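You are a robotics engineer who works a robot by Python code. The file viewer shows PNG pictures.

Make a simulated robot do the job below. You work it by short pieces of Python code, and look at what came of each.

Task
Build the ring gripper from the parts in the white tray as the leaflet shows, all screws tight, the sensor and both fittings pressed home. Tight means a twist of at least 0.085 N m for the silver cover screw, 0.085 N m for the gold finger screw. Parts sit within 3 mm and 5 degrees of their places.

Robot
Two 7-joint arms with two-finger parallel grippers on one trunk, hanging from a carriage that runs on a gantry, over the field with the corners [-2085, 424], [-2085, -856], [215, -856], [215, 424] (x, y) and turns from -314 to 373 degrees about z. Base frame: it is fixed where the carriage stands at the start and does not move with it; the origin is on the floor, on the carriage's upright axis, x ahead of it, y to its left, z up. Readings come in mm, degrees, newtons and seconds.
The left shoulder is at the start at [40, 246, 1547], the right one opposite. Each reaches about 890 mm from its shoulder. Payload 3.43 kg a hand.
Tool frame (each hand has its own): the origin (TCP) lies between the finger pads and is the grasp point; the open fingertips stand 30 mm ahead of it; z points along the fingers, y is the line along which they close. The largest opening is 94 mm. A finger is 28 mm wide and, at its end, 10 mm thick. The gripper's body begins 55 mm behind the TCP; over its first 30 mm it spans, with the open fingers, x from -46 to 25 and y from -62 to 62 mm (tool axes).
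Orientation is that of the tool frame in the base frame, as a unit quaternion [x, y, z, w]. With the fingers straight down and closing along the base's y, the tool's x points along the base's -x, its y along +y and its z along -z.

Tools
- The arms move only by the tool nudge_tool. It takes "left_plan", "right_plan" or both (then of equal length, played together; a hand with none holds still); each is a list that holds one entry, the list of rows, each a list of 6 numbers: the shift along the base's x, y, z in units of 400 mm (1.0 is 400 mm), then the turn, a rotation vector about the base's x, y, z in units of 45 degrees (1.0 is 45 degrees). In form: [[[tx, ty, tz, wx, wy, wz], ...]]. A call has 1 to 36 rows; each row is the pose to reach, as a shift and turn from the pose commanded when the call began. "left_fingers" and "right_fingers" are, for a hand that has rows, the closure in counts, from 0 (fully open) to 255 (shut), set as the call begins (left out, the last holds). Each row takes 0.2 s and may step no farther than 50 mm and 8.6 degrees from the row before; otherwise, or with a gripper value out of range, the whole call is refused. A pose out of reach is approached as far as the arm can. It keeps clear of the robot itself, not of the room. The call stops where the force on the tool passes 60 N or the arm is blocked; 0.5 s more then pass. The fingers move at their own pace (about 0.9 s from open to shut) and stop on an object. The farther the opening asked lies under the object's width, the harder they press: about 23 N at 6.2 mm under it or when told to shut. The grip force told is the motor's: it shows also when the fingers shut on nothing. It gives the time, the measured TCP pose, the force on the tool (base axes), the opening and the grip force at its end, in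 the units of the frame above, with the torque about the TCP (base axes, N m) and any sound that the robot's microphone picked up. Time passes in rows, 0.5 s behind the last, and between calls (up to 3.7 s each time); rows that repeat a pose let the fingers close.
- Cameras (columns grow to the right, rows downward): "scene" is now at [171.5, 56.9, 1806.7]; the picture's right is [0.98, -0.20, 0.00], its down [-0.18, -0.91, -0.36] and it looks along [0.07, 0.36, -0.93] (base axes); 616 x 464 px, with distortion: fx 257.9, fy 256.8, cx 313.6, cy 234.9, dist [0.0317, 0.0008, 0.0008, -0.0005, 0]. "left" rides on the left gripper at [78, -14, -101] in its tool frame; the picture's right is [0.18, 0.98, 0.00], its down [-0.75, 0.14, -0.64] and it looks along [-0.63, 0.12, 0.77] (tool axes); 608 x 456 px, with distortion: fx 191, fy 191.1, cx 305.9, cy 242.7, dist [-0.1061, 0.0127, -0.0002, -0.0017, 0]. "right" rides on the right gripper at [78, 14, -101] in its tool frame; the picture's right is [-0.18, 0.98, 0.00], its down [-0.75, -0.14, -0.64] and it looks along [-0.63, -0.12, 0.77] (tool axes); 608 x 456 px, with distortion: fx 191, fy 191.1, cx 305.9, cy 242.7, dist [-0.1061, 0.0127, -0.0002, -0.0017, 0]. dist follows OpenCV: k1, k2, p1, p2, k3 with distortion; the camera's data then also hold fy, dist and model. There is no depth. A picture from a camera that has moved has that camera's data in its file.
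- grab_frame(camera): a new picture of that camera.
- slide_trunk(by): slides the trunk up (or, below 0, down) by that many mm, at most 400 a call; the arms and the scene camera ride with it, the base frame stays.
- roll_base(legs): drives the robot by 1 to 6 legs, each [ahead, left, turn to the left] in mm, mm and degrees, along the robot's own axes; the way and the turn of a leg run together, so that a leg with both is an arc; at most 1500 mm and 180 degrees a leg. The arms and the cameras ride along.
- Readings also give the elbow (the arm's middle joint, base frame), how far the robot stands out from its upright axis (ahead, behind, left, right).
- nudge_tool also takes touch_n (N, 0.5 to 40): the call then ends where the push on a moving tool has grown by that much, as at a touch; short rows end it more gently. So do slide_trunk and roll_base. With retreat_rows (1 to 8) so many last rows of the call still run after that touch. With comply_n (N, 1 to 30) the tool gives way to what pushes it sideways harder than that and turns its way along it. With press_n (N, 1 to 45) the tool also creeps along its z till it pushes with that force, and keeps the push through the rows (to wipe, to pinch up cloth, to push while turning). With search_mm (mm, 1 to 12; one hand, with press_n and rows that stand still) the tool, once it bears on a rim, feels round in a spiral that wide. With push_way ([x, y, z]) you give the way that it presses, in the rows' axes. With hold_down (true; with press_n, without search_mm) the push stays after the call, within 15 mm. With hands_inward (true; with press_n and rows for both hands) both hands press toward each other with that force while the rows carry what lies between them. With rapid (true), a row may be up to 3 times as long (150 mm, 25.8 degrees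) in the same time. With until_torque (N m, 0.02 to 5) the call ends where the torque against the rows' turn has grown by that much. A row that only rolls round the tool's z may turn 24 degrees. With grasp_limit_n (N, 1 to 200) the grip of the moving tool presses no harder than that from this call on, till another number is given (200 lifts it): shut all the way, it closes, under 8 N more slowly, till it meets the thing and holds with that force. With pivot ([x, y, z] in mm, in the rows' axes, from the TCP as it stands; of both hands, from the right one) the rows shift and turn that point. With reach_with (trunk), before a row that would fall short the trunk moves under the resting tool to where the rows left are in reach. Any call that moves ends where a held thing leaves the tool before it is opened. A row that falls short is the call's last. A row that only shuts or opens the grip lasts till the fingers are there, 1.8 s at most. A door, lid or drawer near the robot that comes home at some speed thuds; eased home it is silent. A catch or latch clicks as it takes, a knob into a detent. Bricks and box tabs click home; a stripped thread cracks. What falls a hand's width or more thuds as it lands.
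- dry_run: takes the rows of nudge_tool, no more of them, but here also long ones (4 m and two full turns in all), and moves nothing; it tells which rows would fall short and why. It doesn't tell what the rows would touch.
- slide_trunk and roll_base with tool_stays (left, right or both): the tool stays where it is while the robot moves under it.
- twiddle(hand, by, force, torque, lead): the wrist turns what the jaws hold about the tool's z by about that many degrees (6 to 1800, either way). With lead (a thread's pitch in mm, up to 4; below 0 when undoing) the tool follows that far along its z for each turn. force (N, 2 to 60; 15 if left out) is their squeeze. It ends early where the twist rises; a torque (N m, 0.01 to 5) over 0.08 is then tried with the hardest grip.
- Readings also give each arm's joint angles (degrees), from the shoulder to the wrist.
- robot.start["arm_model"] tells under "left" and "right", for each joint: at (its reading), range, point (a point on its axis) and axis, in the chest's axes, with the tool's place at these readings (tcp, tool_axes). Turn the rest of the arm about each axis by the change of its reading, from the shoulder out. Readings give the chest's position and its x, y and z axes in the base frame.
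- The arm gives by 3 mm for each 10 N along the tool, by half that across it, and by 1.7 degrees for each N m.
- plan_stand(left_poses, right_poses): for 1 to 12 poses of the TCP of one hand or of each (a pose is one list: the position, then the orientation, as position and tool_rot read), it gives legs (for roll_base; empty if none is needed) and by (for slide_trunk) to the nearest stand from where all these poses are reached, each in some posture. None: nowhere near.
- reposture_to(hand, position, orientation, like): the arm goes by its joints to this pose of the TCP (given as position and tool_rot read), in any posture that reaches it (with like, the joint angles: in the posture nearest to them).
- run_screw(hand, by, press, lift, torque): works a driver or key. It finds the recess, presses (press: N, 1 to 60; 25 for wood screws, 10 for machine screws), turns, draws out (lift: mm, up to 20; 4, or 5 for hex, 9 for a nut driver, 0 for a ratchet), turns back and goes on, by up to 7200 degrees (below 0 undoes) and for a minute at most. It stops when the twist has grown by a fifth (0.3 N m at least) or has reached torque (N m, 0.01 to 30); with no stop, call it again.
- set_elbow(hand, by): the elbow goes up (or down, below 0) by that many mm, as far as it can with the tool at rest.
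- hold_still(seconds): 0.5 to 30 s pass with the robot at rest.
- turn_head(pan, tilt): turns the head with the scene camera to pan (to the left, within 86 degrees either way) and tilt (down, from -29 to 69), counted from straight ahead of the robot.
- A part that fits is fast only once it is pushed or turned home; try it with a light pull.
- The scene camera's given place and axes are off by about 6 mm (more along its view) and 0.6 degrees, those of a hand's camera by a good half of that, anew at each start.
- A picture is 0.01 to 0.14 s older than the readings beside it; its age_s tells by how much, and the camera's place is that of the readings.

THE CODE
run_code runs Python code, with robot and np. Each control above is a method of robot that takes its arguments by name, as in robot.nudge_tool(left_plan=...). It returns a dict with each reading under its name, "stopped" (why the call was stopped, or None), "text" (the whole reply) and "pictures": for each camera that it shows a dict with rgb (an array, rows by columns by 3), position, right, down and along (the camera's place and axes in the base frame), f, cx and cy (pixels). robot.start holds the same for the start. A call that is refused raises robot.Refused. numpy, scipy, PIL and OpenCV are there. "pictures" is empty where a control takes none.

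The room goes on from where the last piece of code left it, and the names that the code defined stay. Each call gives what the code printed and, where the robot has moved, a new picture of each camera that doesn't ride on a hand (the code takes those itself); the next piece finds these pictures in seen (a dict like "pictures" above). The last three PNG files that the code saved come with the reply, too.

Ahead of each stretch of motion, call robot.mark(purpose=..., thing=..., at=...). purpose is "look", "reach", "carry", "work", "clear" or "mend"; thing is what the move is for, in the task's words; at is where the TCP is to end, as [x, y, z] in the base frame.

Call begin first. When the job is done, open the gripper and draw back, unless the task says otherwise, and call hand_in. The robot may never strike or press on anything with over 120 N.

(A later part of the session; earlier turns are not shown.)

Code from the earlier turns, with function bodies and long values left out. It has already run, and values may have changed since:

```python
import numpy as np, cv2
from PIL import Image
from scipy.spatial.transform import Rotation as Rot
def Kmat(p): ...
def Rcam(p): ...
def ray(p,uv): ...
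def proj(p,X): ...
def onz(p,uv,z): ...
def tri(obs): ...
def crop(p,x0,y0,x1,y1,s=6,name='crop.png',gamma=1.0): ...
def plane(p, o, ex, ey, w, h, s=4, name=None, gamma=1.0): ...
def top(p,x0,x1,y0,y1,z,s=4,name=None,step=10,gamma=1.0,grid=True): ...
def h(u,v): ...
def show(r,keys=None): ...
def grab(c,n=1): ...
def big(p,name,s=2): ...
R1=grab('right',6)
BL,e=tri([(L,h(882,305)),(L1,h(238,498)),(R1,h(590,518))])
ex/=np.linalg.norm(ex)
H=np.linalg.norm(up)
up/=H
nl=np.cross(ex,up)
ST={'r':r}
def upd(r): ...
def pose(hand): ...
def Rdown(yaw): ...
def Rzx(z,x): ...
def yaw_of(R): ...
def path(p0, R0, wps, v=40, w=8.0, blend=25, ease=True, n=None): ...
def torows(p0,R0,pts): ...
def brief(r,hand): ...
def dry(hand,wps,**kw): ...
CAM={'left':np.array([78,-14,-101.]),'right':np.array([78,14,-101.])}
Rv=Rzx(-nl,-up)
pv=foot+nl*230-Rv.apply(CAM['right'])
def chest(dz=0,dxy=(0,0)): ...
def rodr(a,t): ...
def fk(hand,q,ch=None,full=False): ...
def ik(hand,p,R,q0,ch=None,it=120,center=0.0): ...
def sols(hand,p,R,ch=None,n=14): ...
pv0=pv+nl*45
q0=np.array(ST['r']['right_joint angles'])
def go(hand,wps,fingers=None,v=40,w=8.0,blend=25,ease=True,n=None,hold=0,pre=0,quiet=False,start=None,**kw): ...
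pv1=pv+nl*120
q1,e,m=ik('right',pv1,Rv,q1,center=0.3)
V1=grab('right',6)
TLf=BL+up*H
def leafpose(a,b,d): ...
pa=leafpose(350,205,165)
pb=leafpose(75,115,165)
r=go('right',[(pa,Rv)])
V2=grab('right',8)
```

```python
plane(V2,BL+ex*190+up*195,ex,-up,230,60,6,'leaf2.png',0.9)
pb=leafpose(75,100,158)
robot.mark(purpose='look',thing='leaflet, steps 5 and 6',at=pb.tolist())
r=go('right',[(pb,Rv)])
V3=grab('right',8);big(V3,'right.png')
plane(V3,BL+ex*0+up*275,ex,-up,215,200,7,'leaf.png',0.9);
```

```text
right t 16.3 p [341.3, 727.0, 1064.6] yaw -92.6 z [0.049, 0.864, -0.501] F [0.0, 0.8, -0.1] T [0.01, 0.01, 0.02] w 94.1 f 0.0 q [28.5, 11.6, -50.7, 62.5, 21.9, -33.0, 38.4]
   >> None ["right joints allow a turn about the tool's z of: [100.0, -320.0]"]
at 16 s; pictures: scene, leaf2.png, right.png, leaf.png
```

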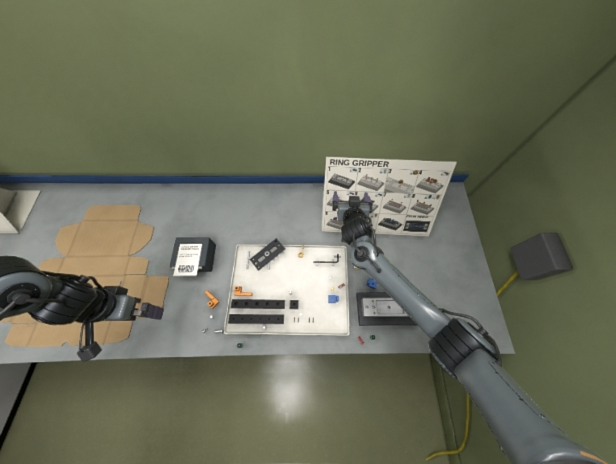

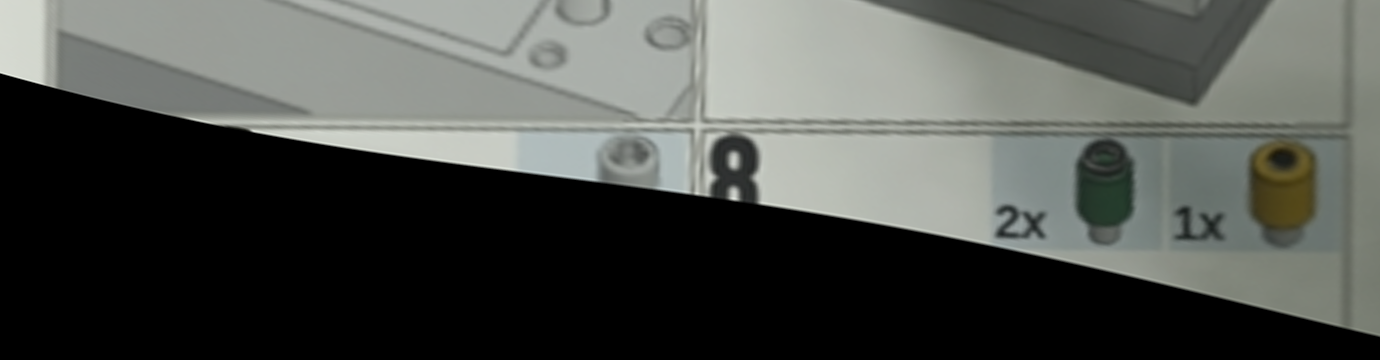

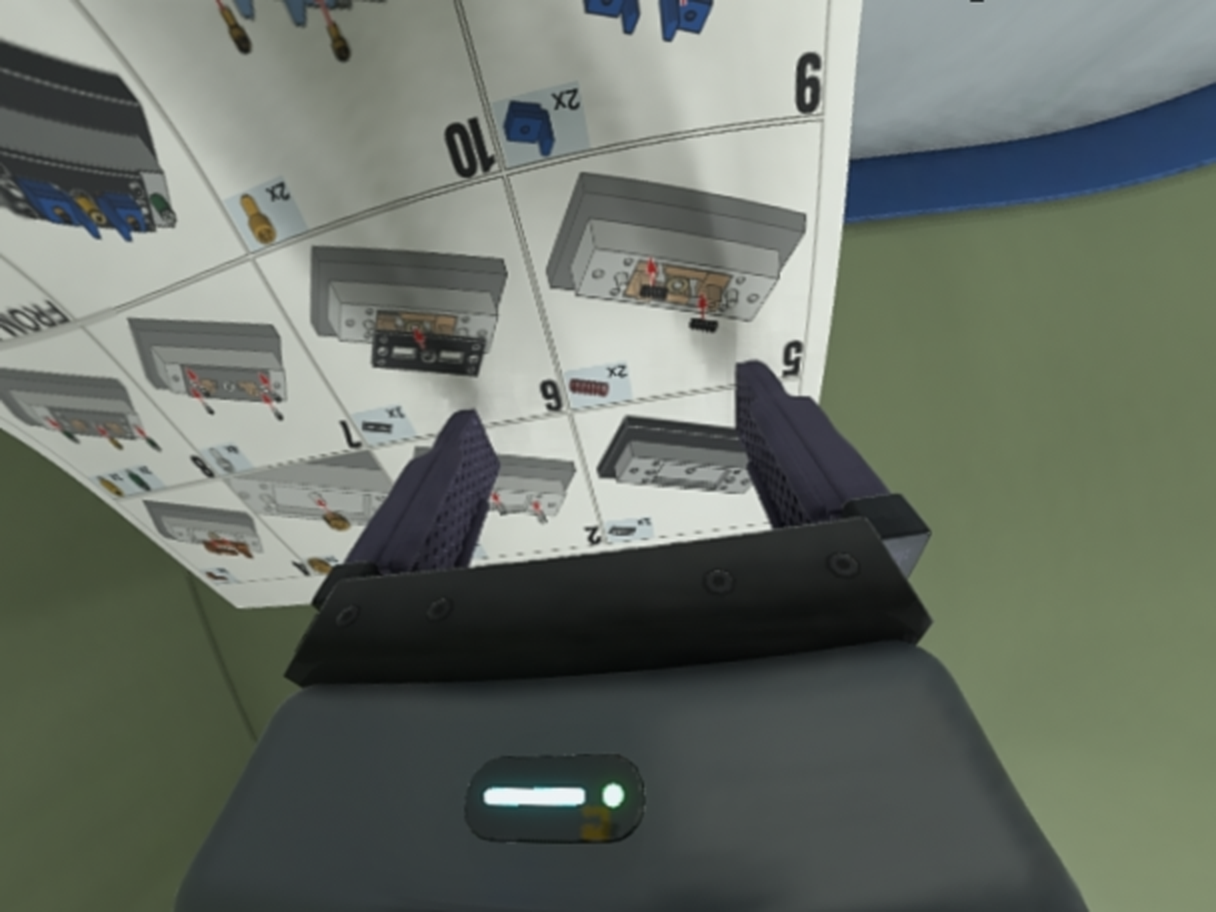

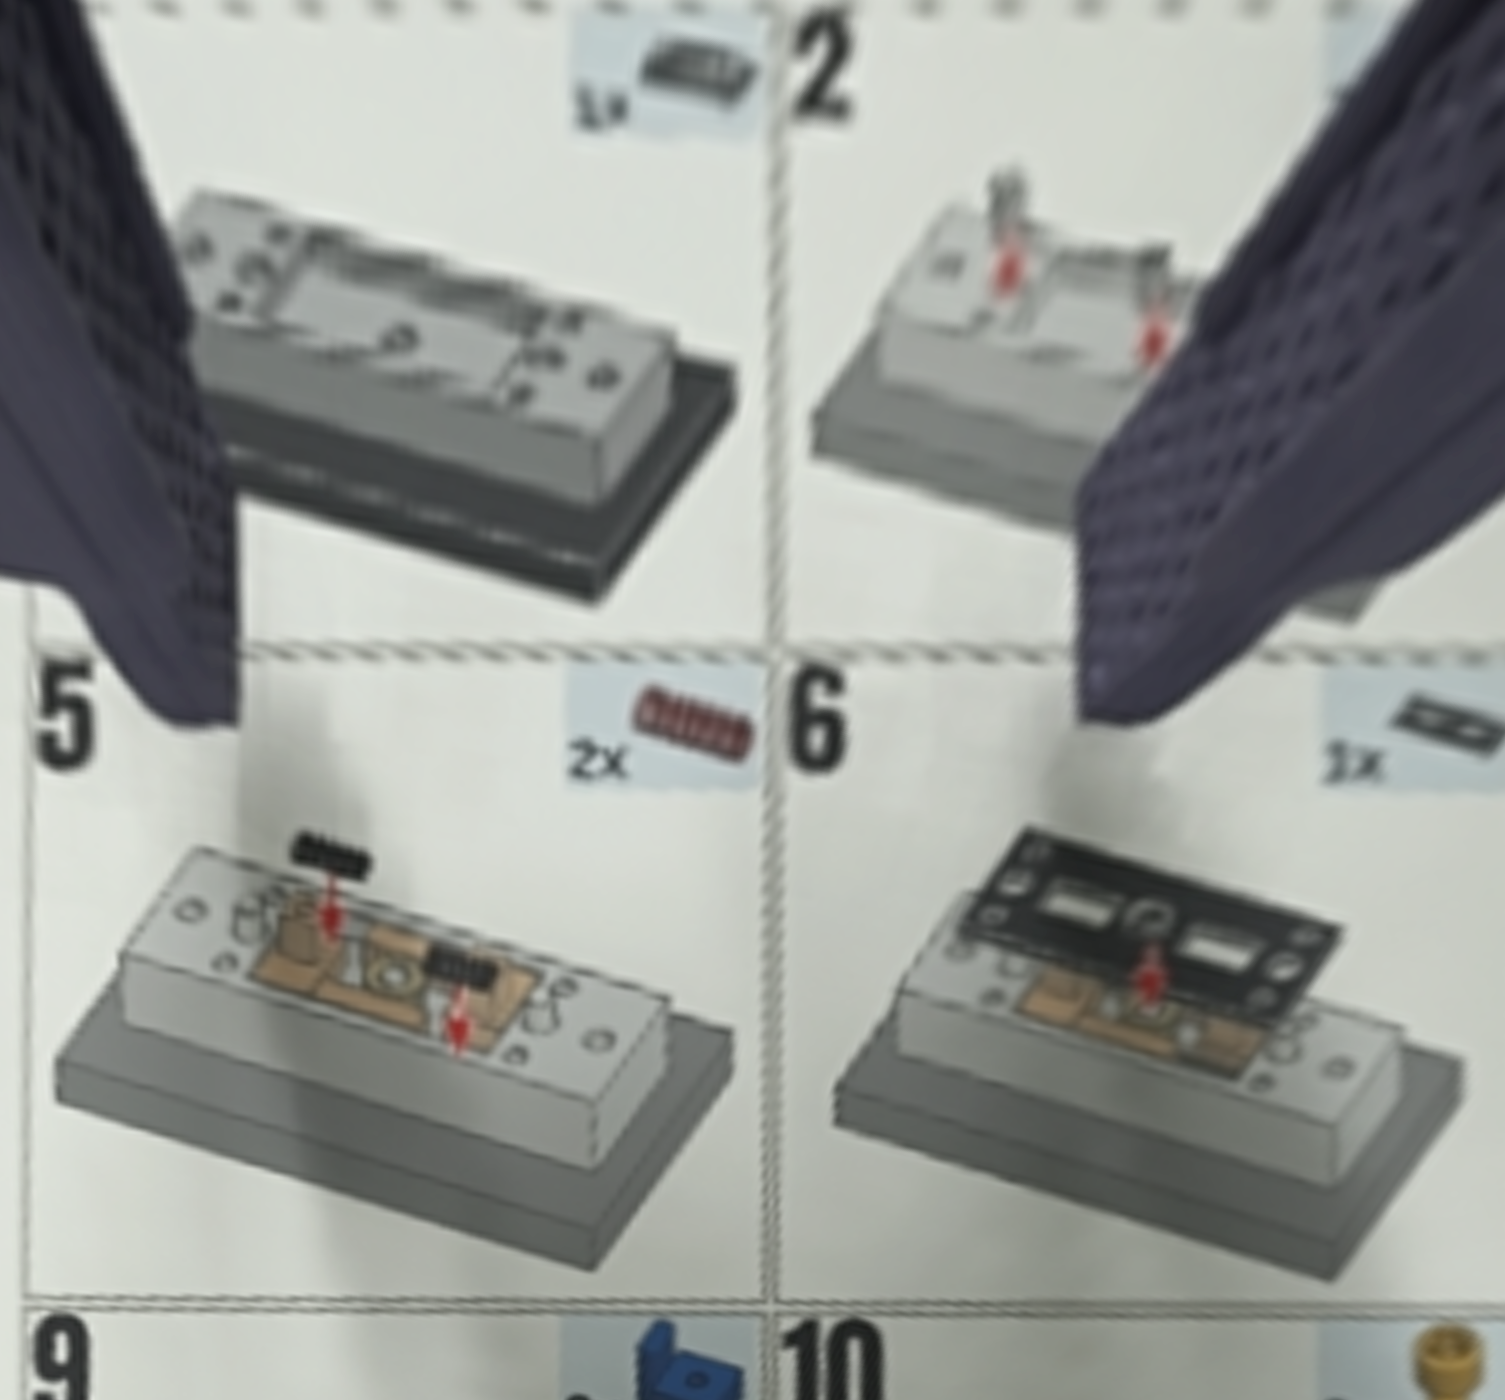

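```python
plane(V3,BL+ex*200+up*185,ex,-up,215,180,6,'leaf2.png',0.8)
plane(V1,BL+ex*205+up*92,ex,-up,215,90,7,'leaf.png',0.7)
def stand(x,y,z,hd):
    a=np.radians(hd); return np.array([x,y,z],float),np.array([[np.cos(a),-np.sin(a),0],[np.sin(a),np.cos(a),0],[0,0,1]])
T=[('hous',[461,391,965],-90),('housR',[540,391,965],-90),('hous0',[461,391,965],0),('hous180',[461,391,965],180),('housUp',[461,420,1040],-90),('gear',[167,585,923],-90),('gold',[175,612,930],-90),('cover',[40,590,930],-140),('rack',[-135,415,925],-45),('rack2',[-50,445,925],-90),('fit',[-28,275,930],-90),('spr',[367,288,923],-60),('scr',[-133,370,930],-90),('sens',[370,538,930],-90),('pin',[45,328,935],-90)]
qn=[0,10,-15,90,10,-85,0]
for st in[(-46,40,1470,90),(-46,0,1470,90),(0,60,1470,90),(0,40,1420,90),(-40,80,1500,90),(60,100,1480,110)]:
    ch=stand(*st);out=[]
    for nm,p,yw in T:
        q,e,m=ik('right',np.array(p,float),Rdown(yw),qn,ch,center=0.4,it=80)
        out.append('%s:%d%s'%(nm,m,'' if e<0.5 else '!%d'%e))
    print(st,' '.join(out))
```

```text
(-46, 40, 1470, 90) hous:16 housR:18 hous0:15 hous180:15 housUp:5 gear:22 gold:23 cover:15 rack:13 rack2:18 fit:22 spr:10 scr:16 sens:25 pin:21
(-46, 0, 1470, 90) hous:17 housR:19 hous0:16 hous180:16 housUp:6 gear:24 gold:26 cover:16 rack:10 rack2:15 fit:21 spr:14 scr:13 sens:29 pin:20
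(0, 60, 1470, 90) hous:15 housR:16 hous0:15 hous180:15 housUp:3 gear:20 gold:21 cover:13 rack:9 rack2:15 fit:21 spr:10 scr:12 sens:23 pin:21
(0, 40, 1420, 90) hous:7 housR:9 hous0:7 hous180:7 housUp:0!14 gear:19 gold:19 cover:12 rack:8 rack2:15 fit:13 spr:16 scr:11 sens:16 pin:12
(-40, 80, 1500, 90) hous:20 housR:21 hous0:19 hous180:20 housUp:8 gear:23 gold:24 cover:16 rack:15 rack2:20 fit:27 spr:11 scr:18 sens:28 pin:27
(60, 100, 1480, 110) hous:10 housR:13 hous0:0 hous180:10 housUp:5 gear:23 gold:23 cover:20 rack:15 rack2:22 fit:23 spr:11 scr:16 sens:18 pin:24
at 16 s; pictures: leaf2.png, leaf.png
```

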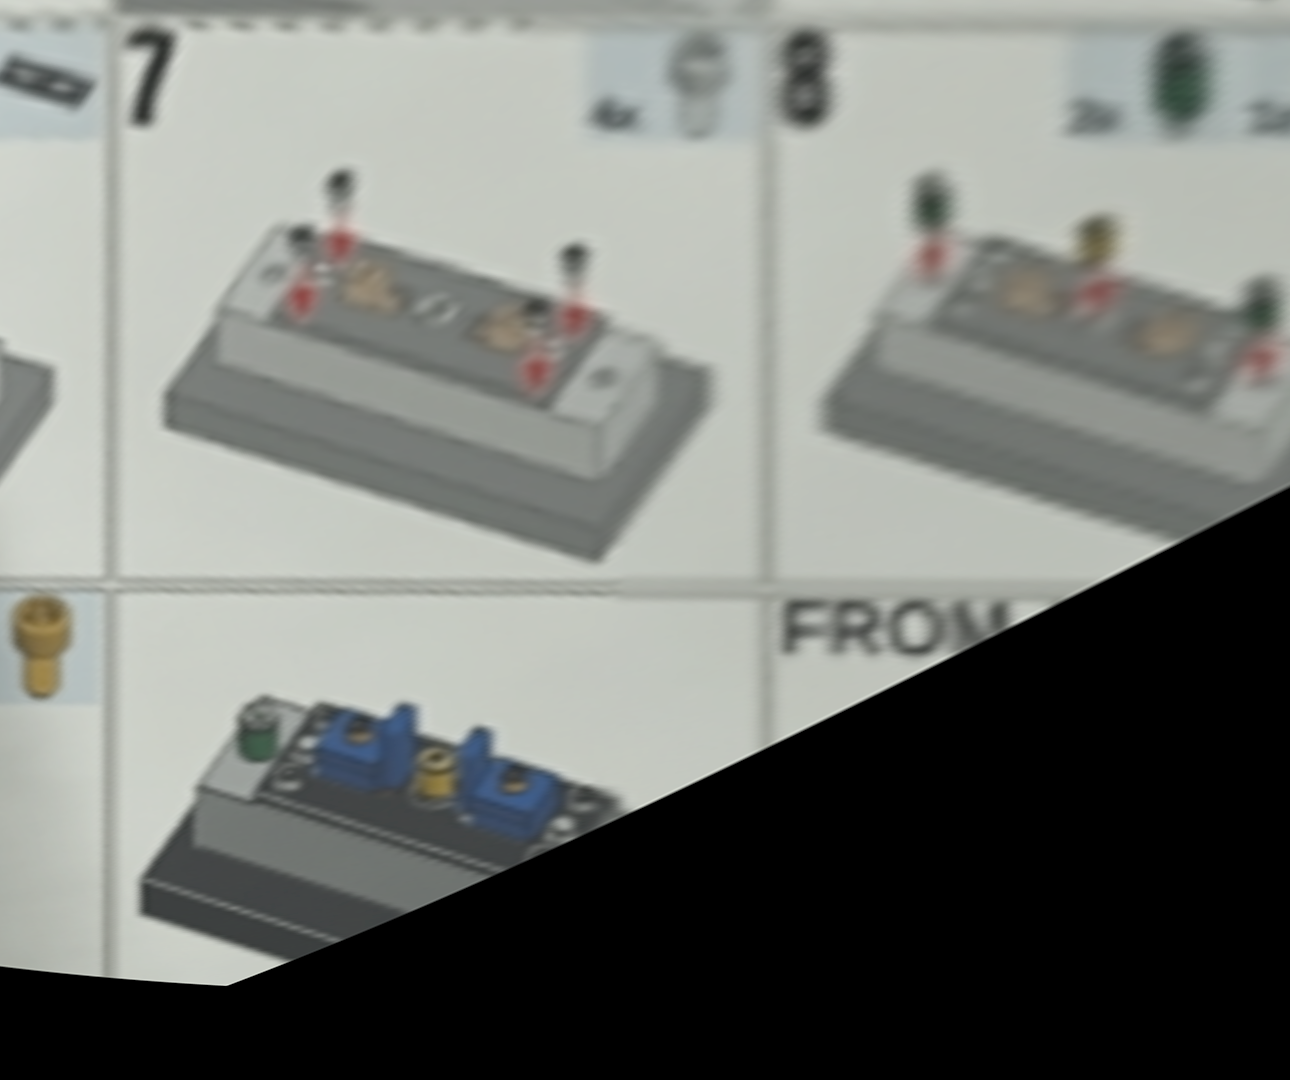

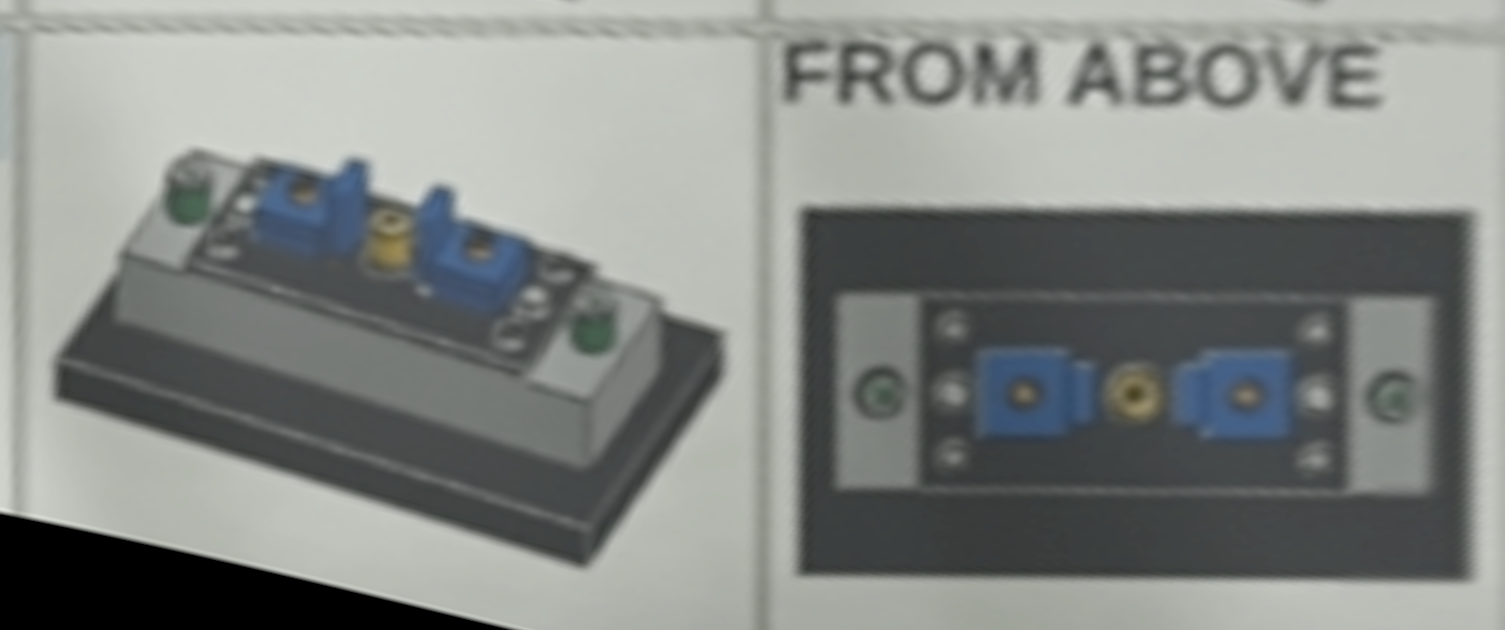

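```python
robot.mark(purpose='look',thing='housing',at=[450,455,1005])
dry('right',[([450,455,1005],Rdown(-90))])
r=go('right',[([390,600,1060],Rot.from_rotvec([np.radians(30),0,0])*Rdown(-91)),([450,455,1005],Rdown(-90))])
VIEWS={}
def snap(hand,name,n=6):
    p=grab(hand,n); p['tcp'],p['Rt']=pose(hand); p['hand']=hand; p['w']=ST['r'][hand+'_grip_width']; VIEWS[name]=p; return p
H1=snap('right','H1',8);big(H1,'right.png')
top(H1,350,570,320,460,935,7,'t1.png',10,grid=False);
print(H1['position'],H1['Rt'].inv().apply(H1['position']-H1['tcp']),H1['Rt'].as_matrix().T@Rcam(H1))
```

```text
10 rows: every row is in reach
right t 18.7 p [453.0, 454.1, 1003.1] yaw -90.0 z [-0.003, -0.003, -1.0] F [0.2, -0.1, 0.2] T [0.01, -0.02, 0.04] w 94.1 f 0.0 q [-0.9, -2.9, 10.5, 93.8, -45.1, -93.5, 33.3]
   >> None ["right joints allow a turn about the tool's z of: [240.0, -230.0]"]
[ 438.9  375.7 1104. ] [  78.69   14.39 -100.64] [[-0.19 -0.75 -0.63]
 [ 0.98 -0.14 -0.12]
 [-0.   -0.64  0.77]]
at 19 s; pictures: scene, right.png, t1.png
```

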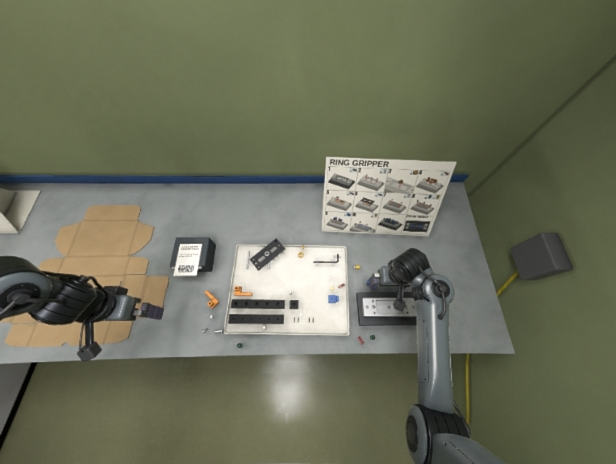

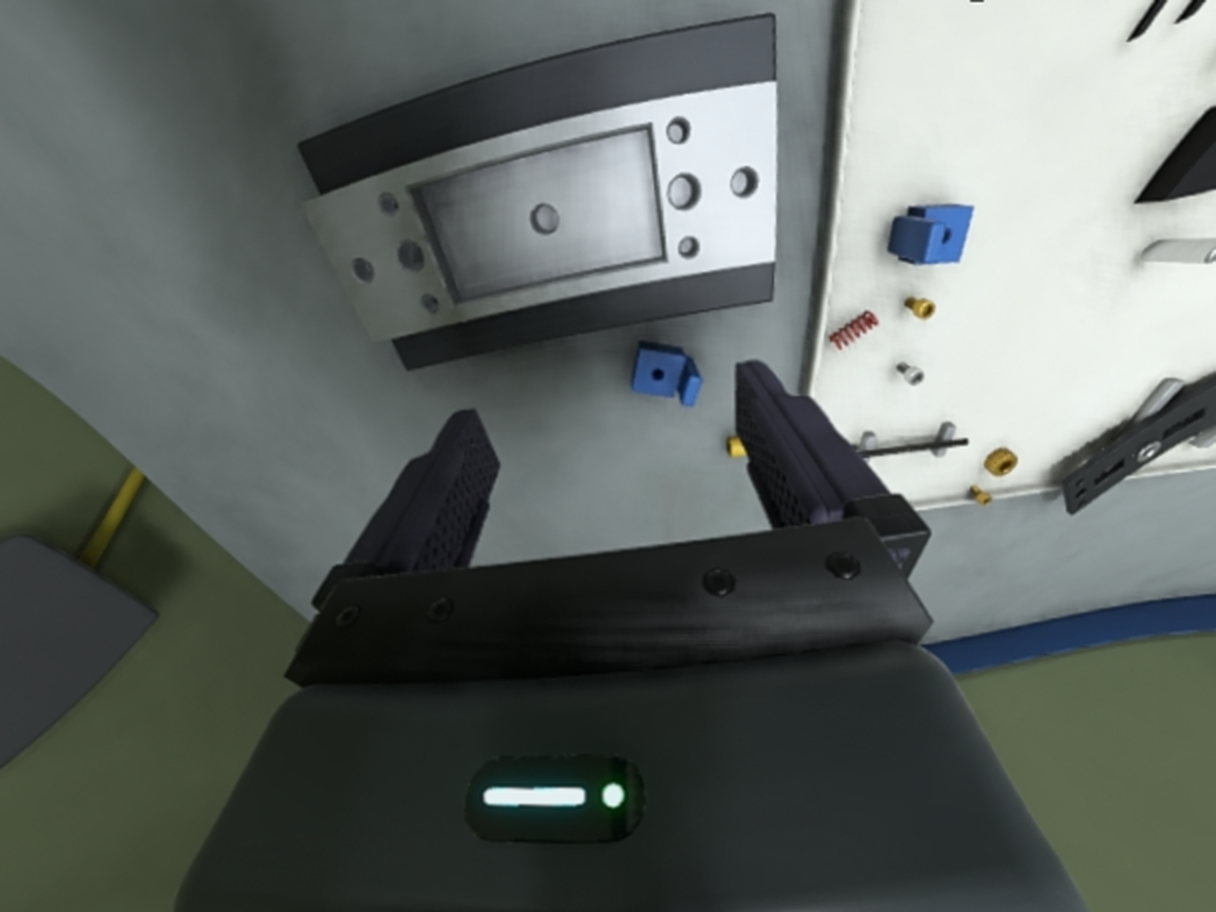

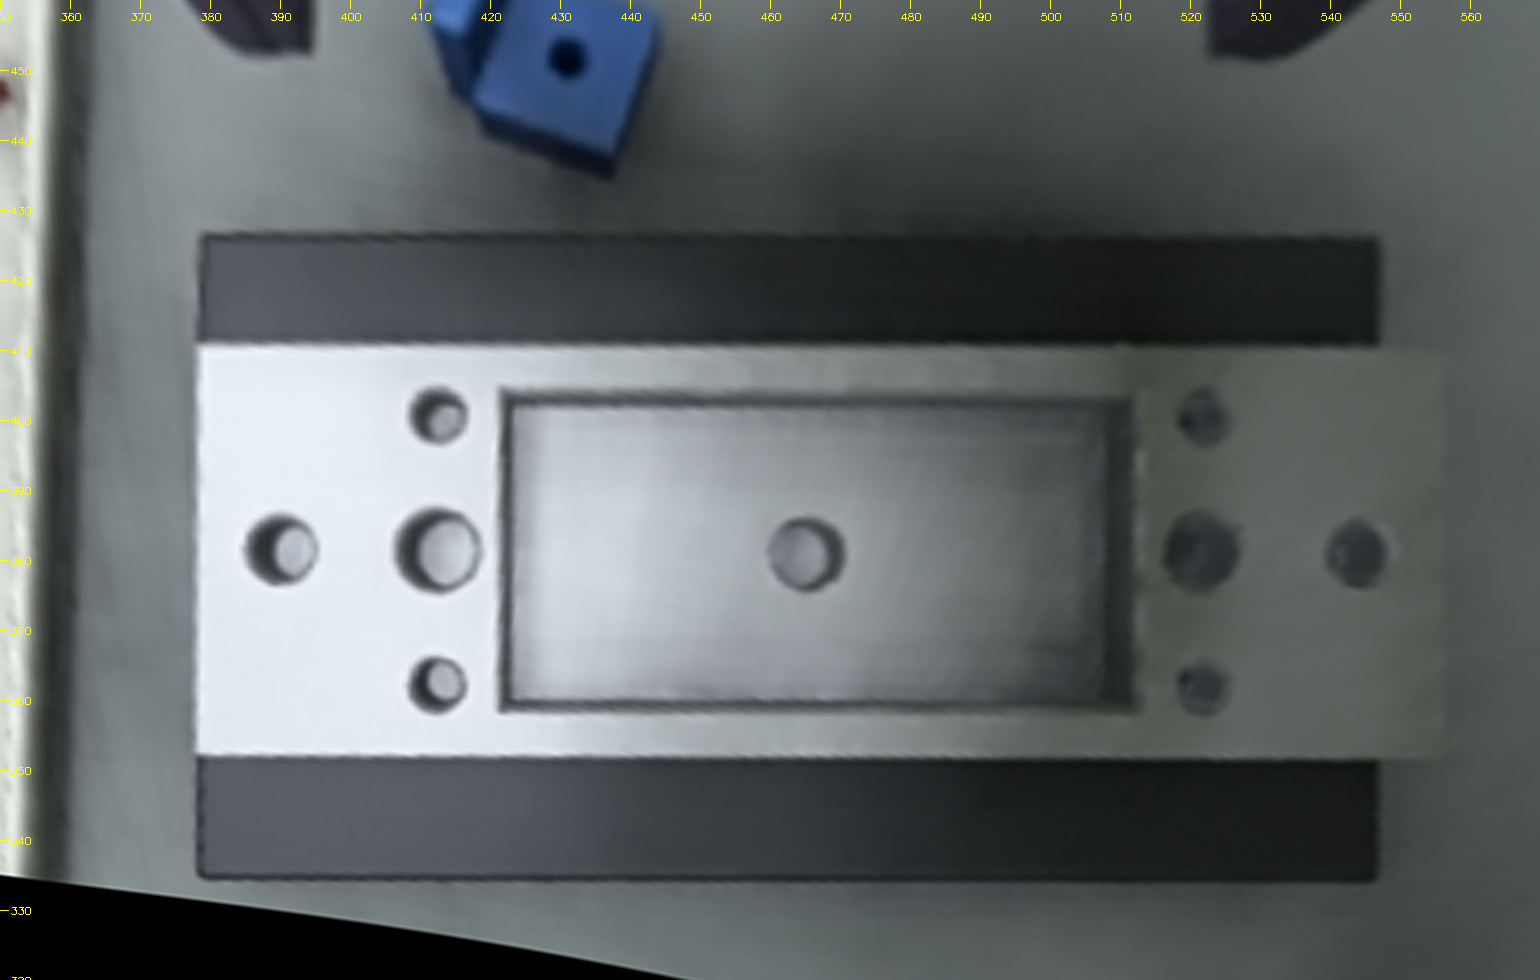

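```python
robot.mark(purpose='reach',thing='first pin',at=[210,473,1003])
r=upd(robot.roll_base(legs=[[20,242,1.1]]));brief(r,'right')
r=upd(robot.slide_trunk(by=-45,tool_stays='right'));brief(r,'right');brief(r,'left')
print(r['robot x, y, heading'],r['chest position'])
T1=snap('right','T1',8);big(T1,'right.png')
print(T1['position'],T1['Rt'].inv().apply(T1['position']-T1['tcp']))
top(T1,0,400,330,650,895,4,'t1.png',20,grid=False);
```

```text
right t 20.7 p [207.0, 479.8, 1001.6] yaw -89.0 z [-0.004, -0.001, -1.0] F [0.7, -0.4, 1.2] T [0.01, 0.0, -0.03] w 94.1 f 0.0 q [-0.8, -2.8, 10.4, 93.6, -45.0, -93.4, 33.4]
right t 22.1 p [206.5, 479.9, 1001.8] yaw -89.0 z [-0.004, -0.001, -1.0] F [0.3, 0.2, -0.8] T [0.03, 0.02, 0.04] w 94.1 f 0.1 q [0.1, -9.4, 15.8, 100.9, -46.3, -102.2, 28.6]
left t 22.1 p [-479.9, 370.3, 1098.0] yaw -90.2 z [-0.001, 0.001, -1.0] F [0.3, 0.2, 0.0] T [0.01, 0.0, 0.0] w 94.1 f 0.0 q [-1.1, 85.5, -23.3, 119.4, -70.6, -15.7, 117.6]
[-37.8, 71.4, 89.7] [-35.2, 72.4, 1502.0]
[ 193.8  402.7 1104.1] [  77.11   14.44 -102.13]
at 22 s; pictures: scene, right.png, t1.png
```

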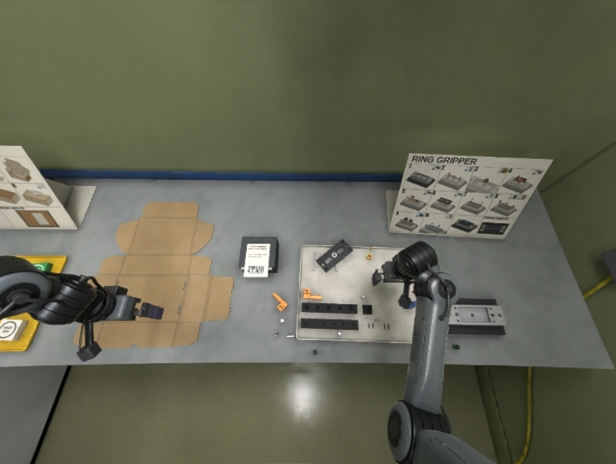

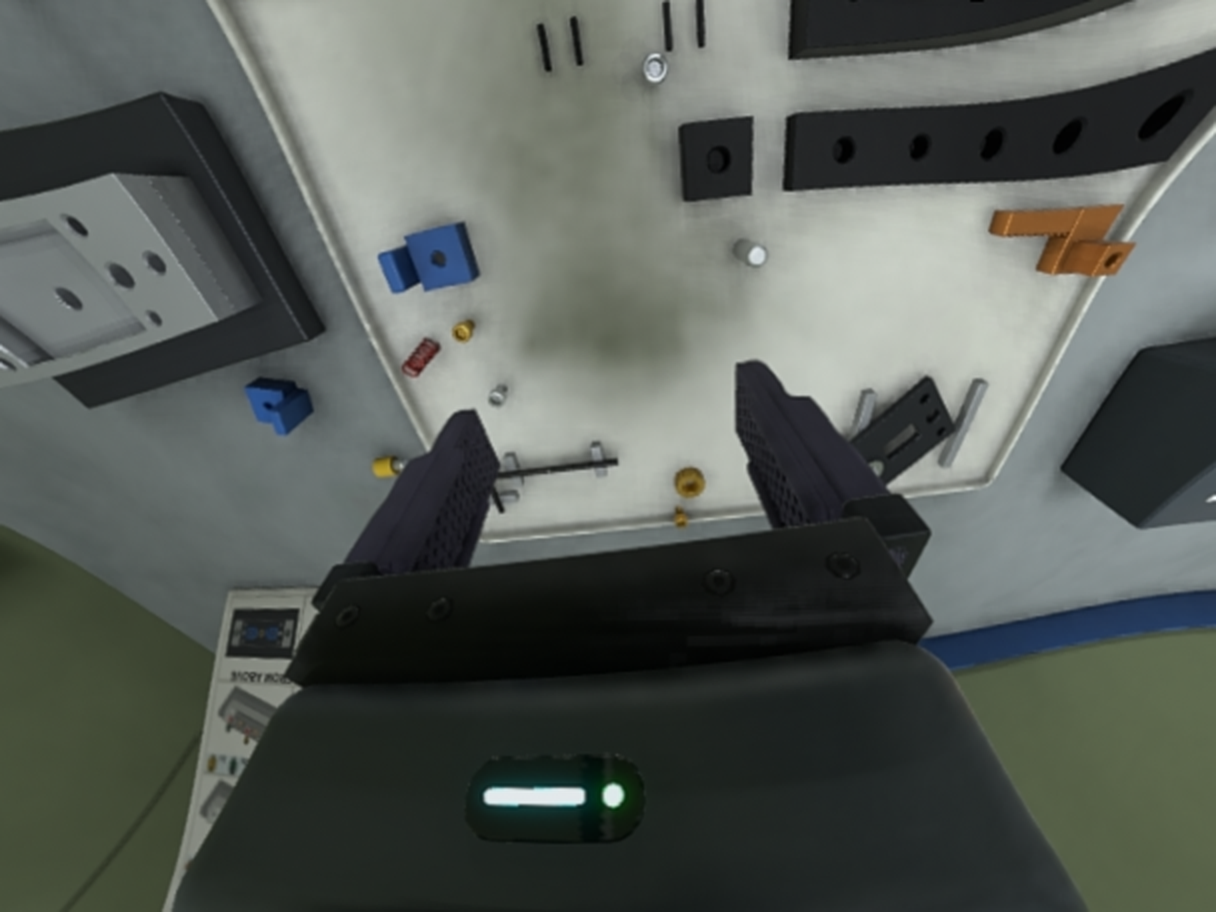

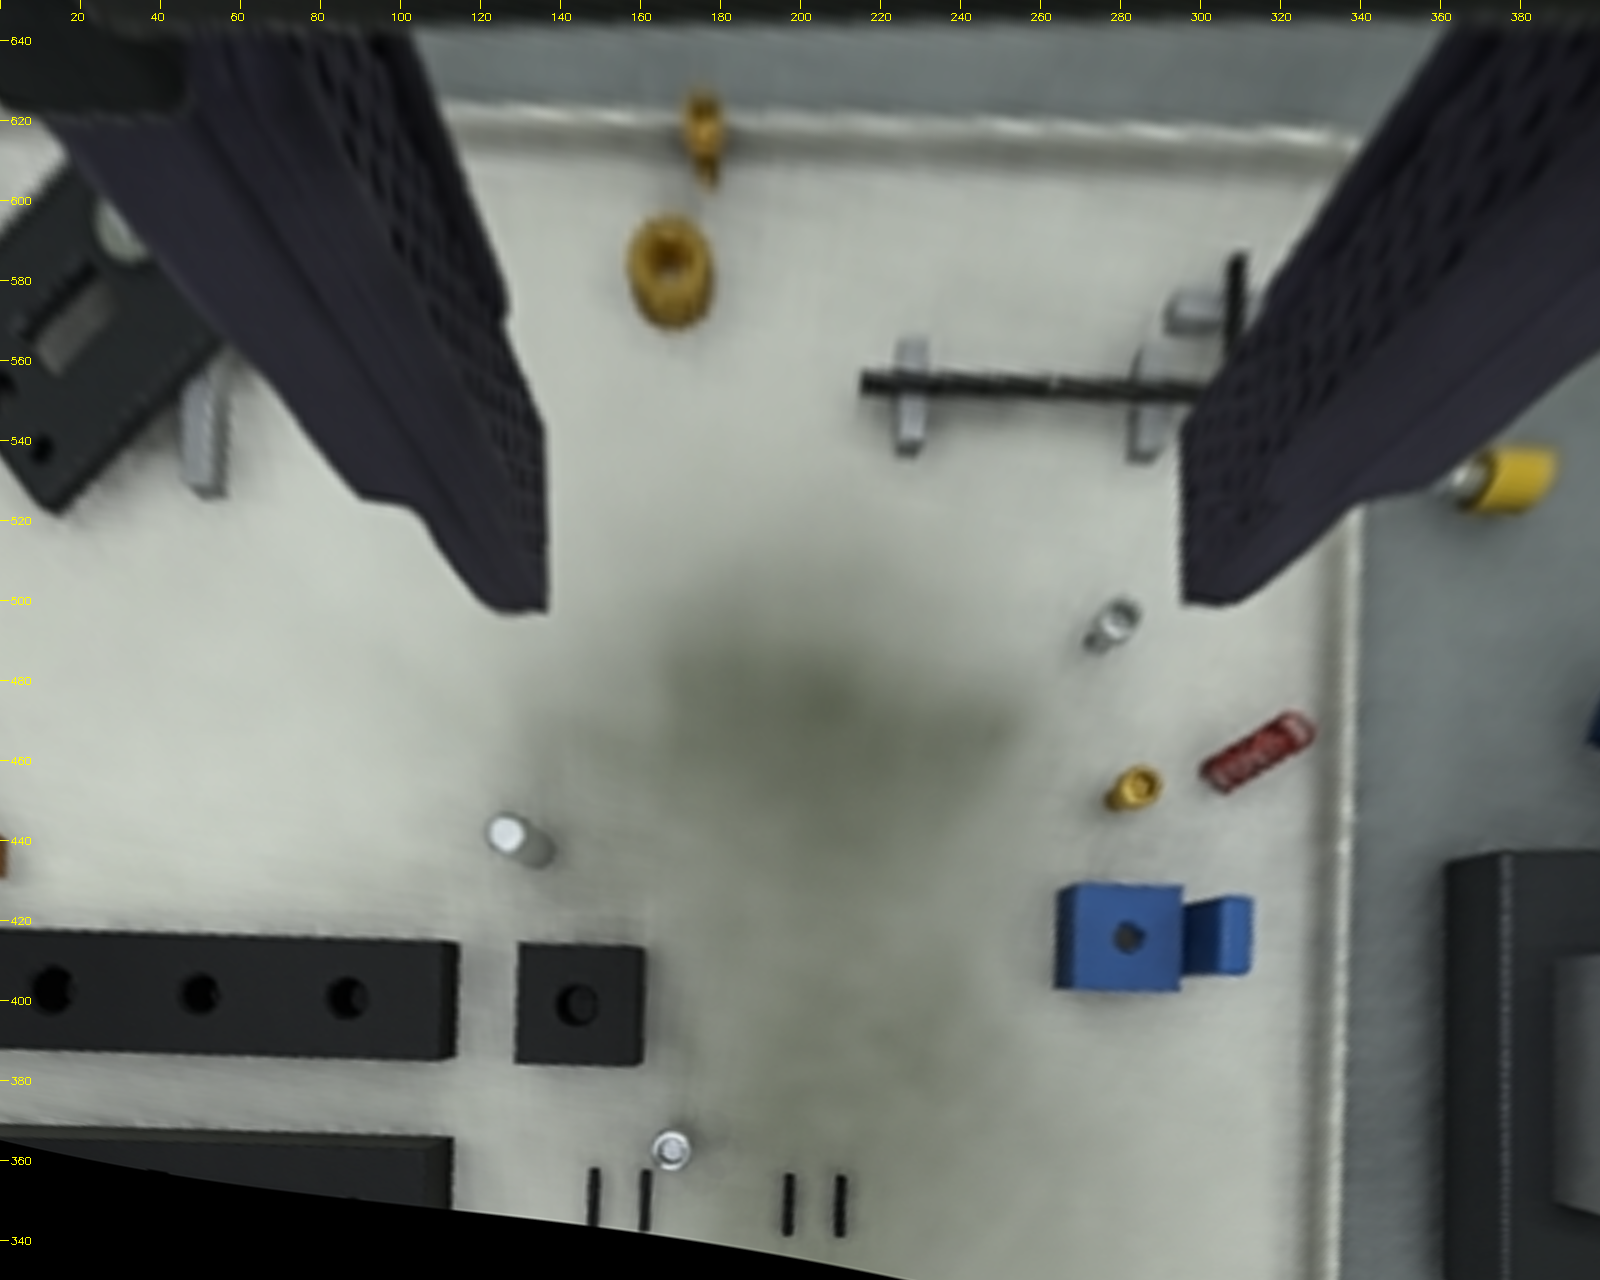

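```python
def toolcam(p):
    q=dict(p); A=p['Rt'].as_matrix().T; Rc=A@Rcam(p)
    q['right'],q['down'],q['along']=Rc[:,0],Rc[:,1],Rc[:,2]; q['position']=CAM[p['hand']].copy(); return q
def overlay(p,curves,box,s=8,name='crop.png',gamma=1.0,cam=None,col=(255,0,0),ticks=True,dots=False):
    x0,y0,x1,y1=[int(v) for v in box]; x0=max(x0,0);y0=max(y0,0)
    im=crop(p,x0,y0,x1,y1,s,None,gamma).copy()
    for c in curves:
        uv=(proj(cam or p,np.atleast_2d(c))-[x0,y0]+.5)*s-.5
        if len(uv)==1: cv2.circle(im,tuple(np.round(uv[0]).astype(int).tolist()),2,col,-1)
        elif dots:
            for q in uv[::3]: cv2.circle(im,tuple(np.round(q).astype(int).tolist()),1,col,-1)
        else: cv2.polylines(im,[np.round(uv*16).astype(np.int32)],False,col,1,cv2.LINE_AA,4)
    if ticks:
        st=10 if s>=5 else 20
        for x in range((x0//st+1)*st,x1,st):
            c=int((x-x0+.5)*s);cv2.line(im,(c,0),(c,8),(255,255,0),1);cv2.putText(im,str(x),(c-12,20),0,0.4,(255,255,0),1)
        for y in range((y0//st+1)*st,y1,st):
            c=int((y-y0+.5)*s);cv2.line(im,(0,c),(8,c),(255,255,0),1);cv2.putText(im,str(y),(10,c+4),0,0.4,(255,255,0),1)
    if name: Image.fromarray(im).save(name)
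    return im
def poly(pts,n=12,close=True):
    pts=[np.array(q,float) for q in pts]
    if close: pts=pts+pts[:1]
    return np.concatenate([np.linspace(a,b,n) for a,b in zip(pts[:-1],pts[1:])])
def circ(c,r,n=48,ax=None):
    t=np.linspace(0,2*np.pi,n+1); e1,e2=(np.array([1.,0,0]),np.array([0,1.,0])) if ax is None else ax
    return np.array(c,float)+r*(np.cos(t)[:,None]*e1+np.sin(t)[:,None]*e2)
for v in (H1,T1): print(np.round(v['Rt'].as_matrix().T@Rcam(v),4).tolist())
tc=toolcam(T1)
cur=[poly([(14,s*47,30),(-14,s*47,30),(-14,s*47,-30),(14,s*47,-30)]) for s in(1,-1)]+[poly([(14,s*47,30),(14,s*57,30)]) for s in(1,-1)]
overlay(T1,cur,(150,190,270,310),10,'c1.png',0.5,tc)
overlay(T1,cur,(350,165,470,285),10,'c2.png',0.5,tc);
```

```text
[[-0.1856, -0.7521, -0.6324], [0.9826, -0.1428, -0.1187], [-0.001, -0.6434, 0.7655]]
[[-0.1863, -0.7524, -0.6319], [0.9825, -0.1438, -0.1185], [-0.0017, -0.6429, 0.766]]
at 22 s; pictures: c1.png, c2.png
```

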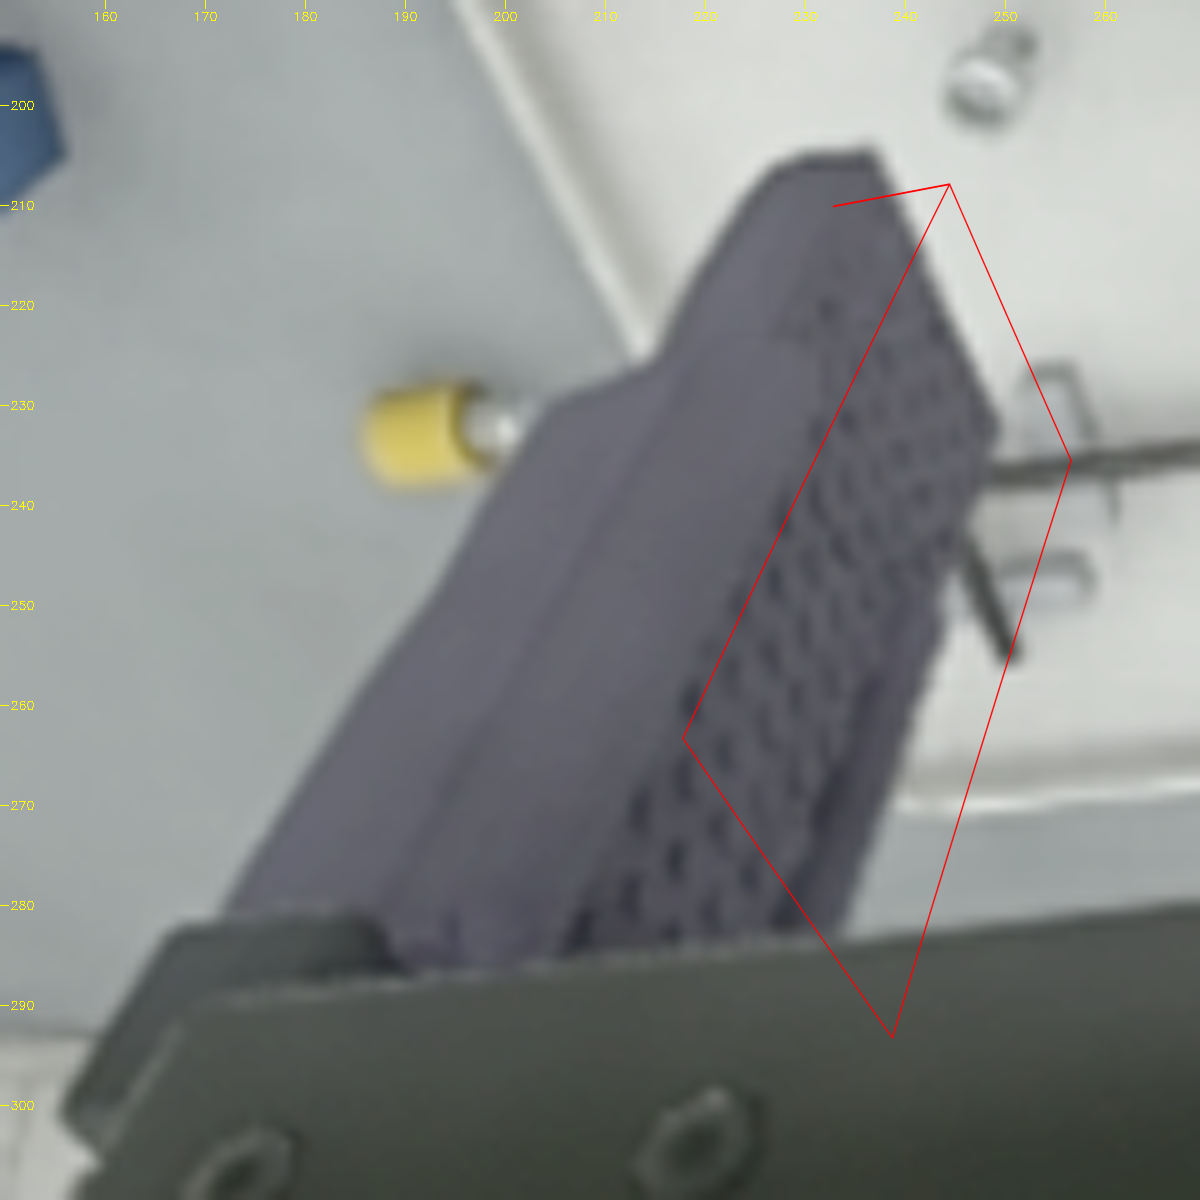

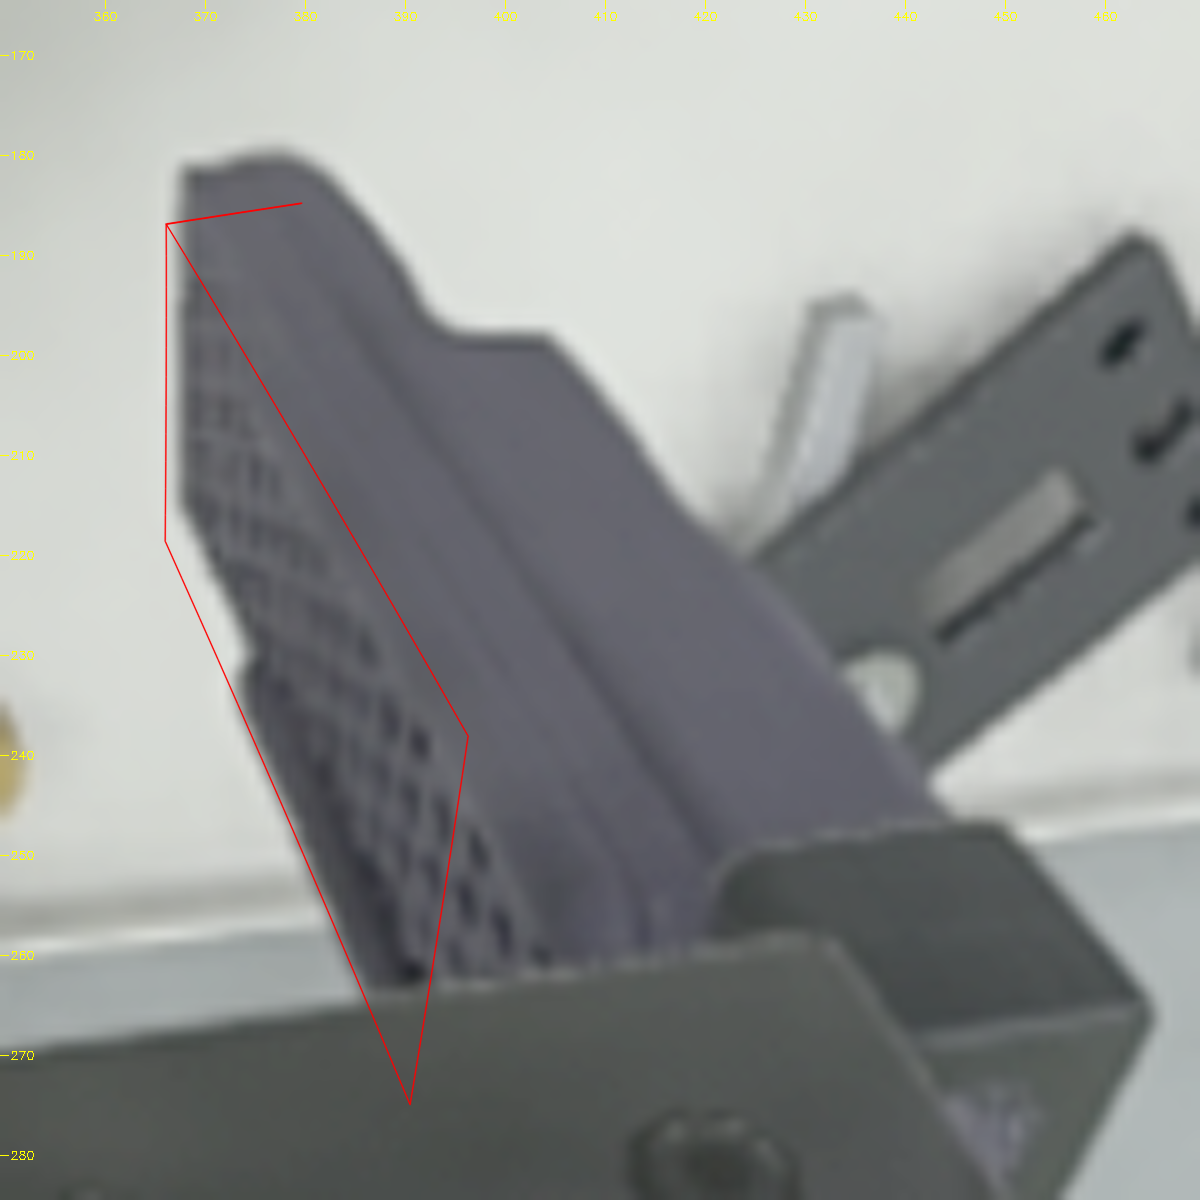

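```python
def cnt(w): return int(round(255*(1-w/94.1)))
print(tri([(T1,h(756,256)),(R1,h(639,353))]))
robot.mark(purpose='reach',thing='first pin',at=[133,438,938])
r=go('right',[([133,440,975],Rdown(-90))],fingers=cnt(30),hold=1)
A1=snap('right','A1',8);big(A1,'right.png')
print(A1['position'],A1['Rt'].inv().apply(A1['position']-A1['tcp']))
tc=toolcam(A1);w=A1['w']/2
cur=[poly([(14,s*w,30),(-14,s*w,30),(-14,s*w,-30),(14,s*w,-30)]) for s in(1,-1)]
overlay(A1,cur,(240,150,360,270),10,'c1.png',0.6,tc);
```

```text
(array([132.17, 438.19, 909.67]), [array([-0.5, -0.7]), array([0.2, 0.3])])
right t 23.4 p [132.5, 440.4, 976.3] yaw -90.2 z [0.001, 0.001, -1.0] F [0.5, -0.2, 1.0] T [0.01, 0.0, 0.02] w 30.3 f 0.0 q [-7.4, -4.6, -0.2, 102.4, -43.5, -96.8, 42.9]
   >> None ["right joints allow a turn about the tool's z of: [210.0, -80.0]"]
[ 118.2  361.5 1077. ] [  78.8    13.93 -100.83]
at 23 s; pictures: scene, right.png, c1.png
```

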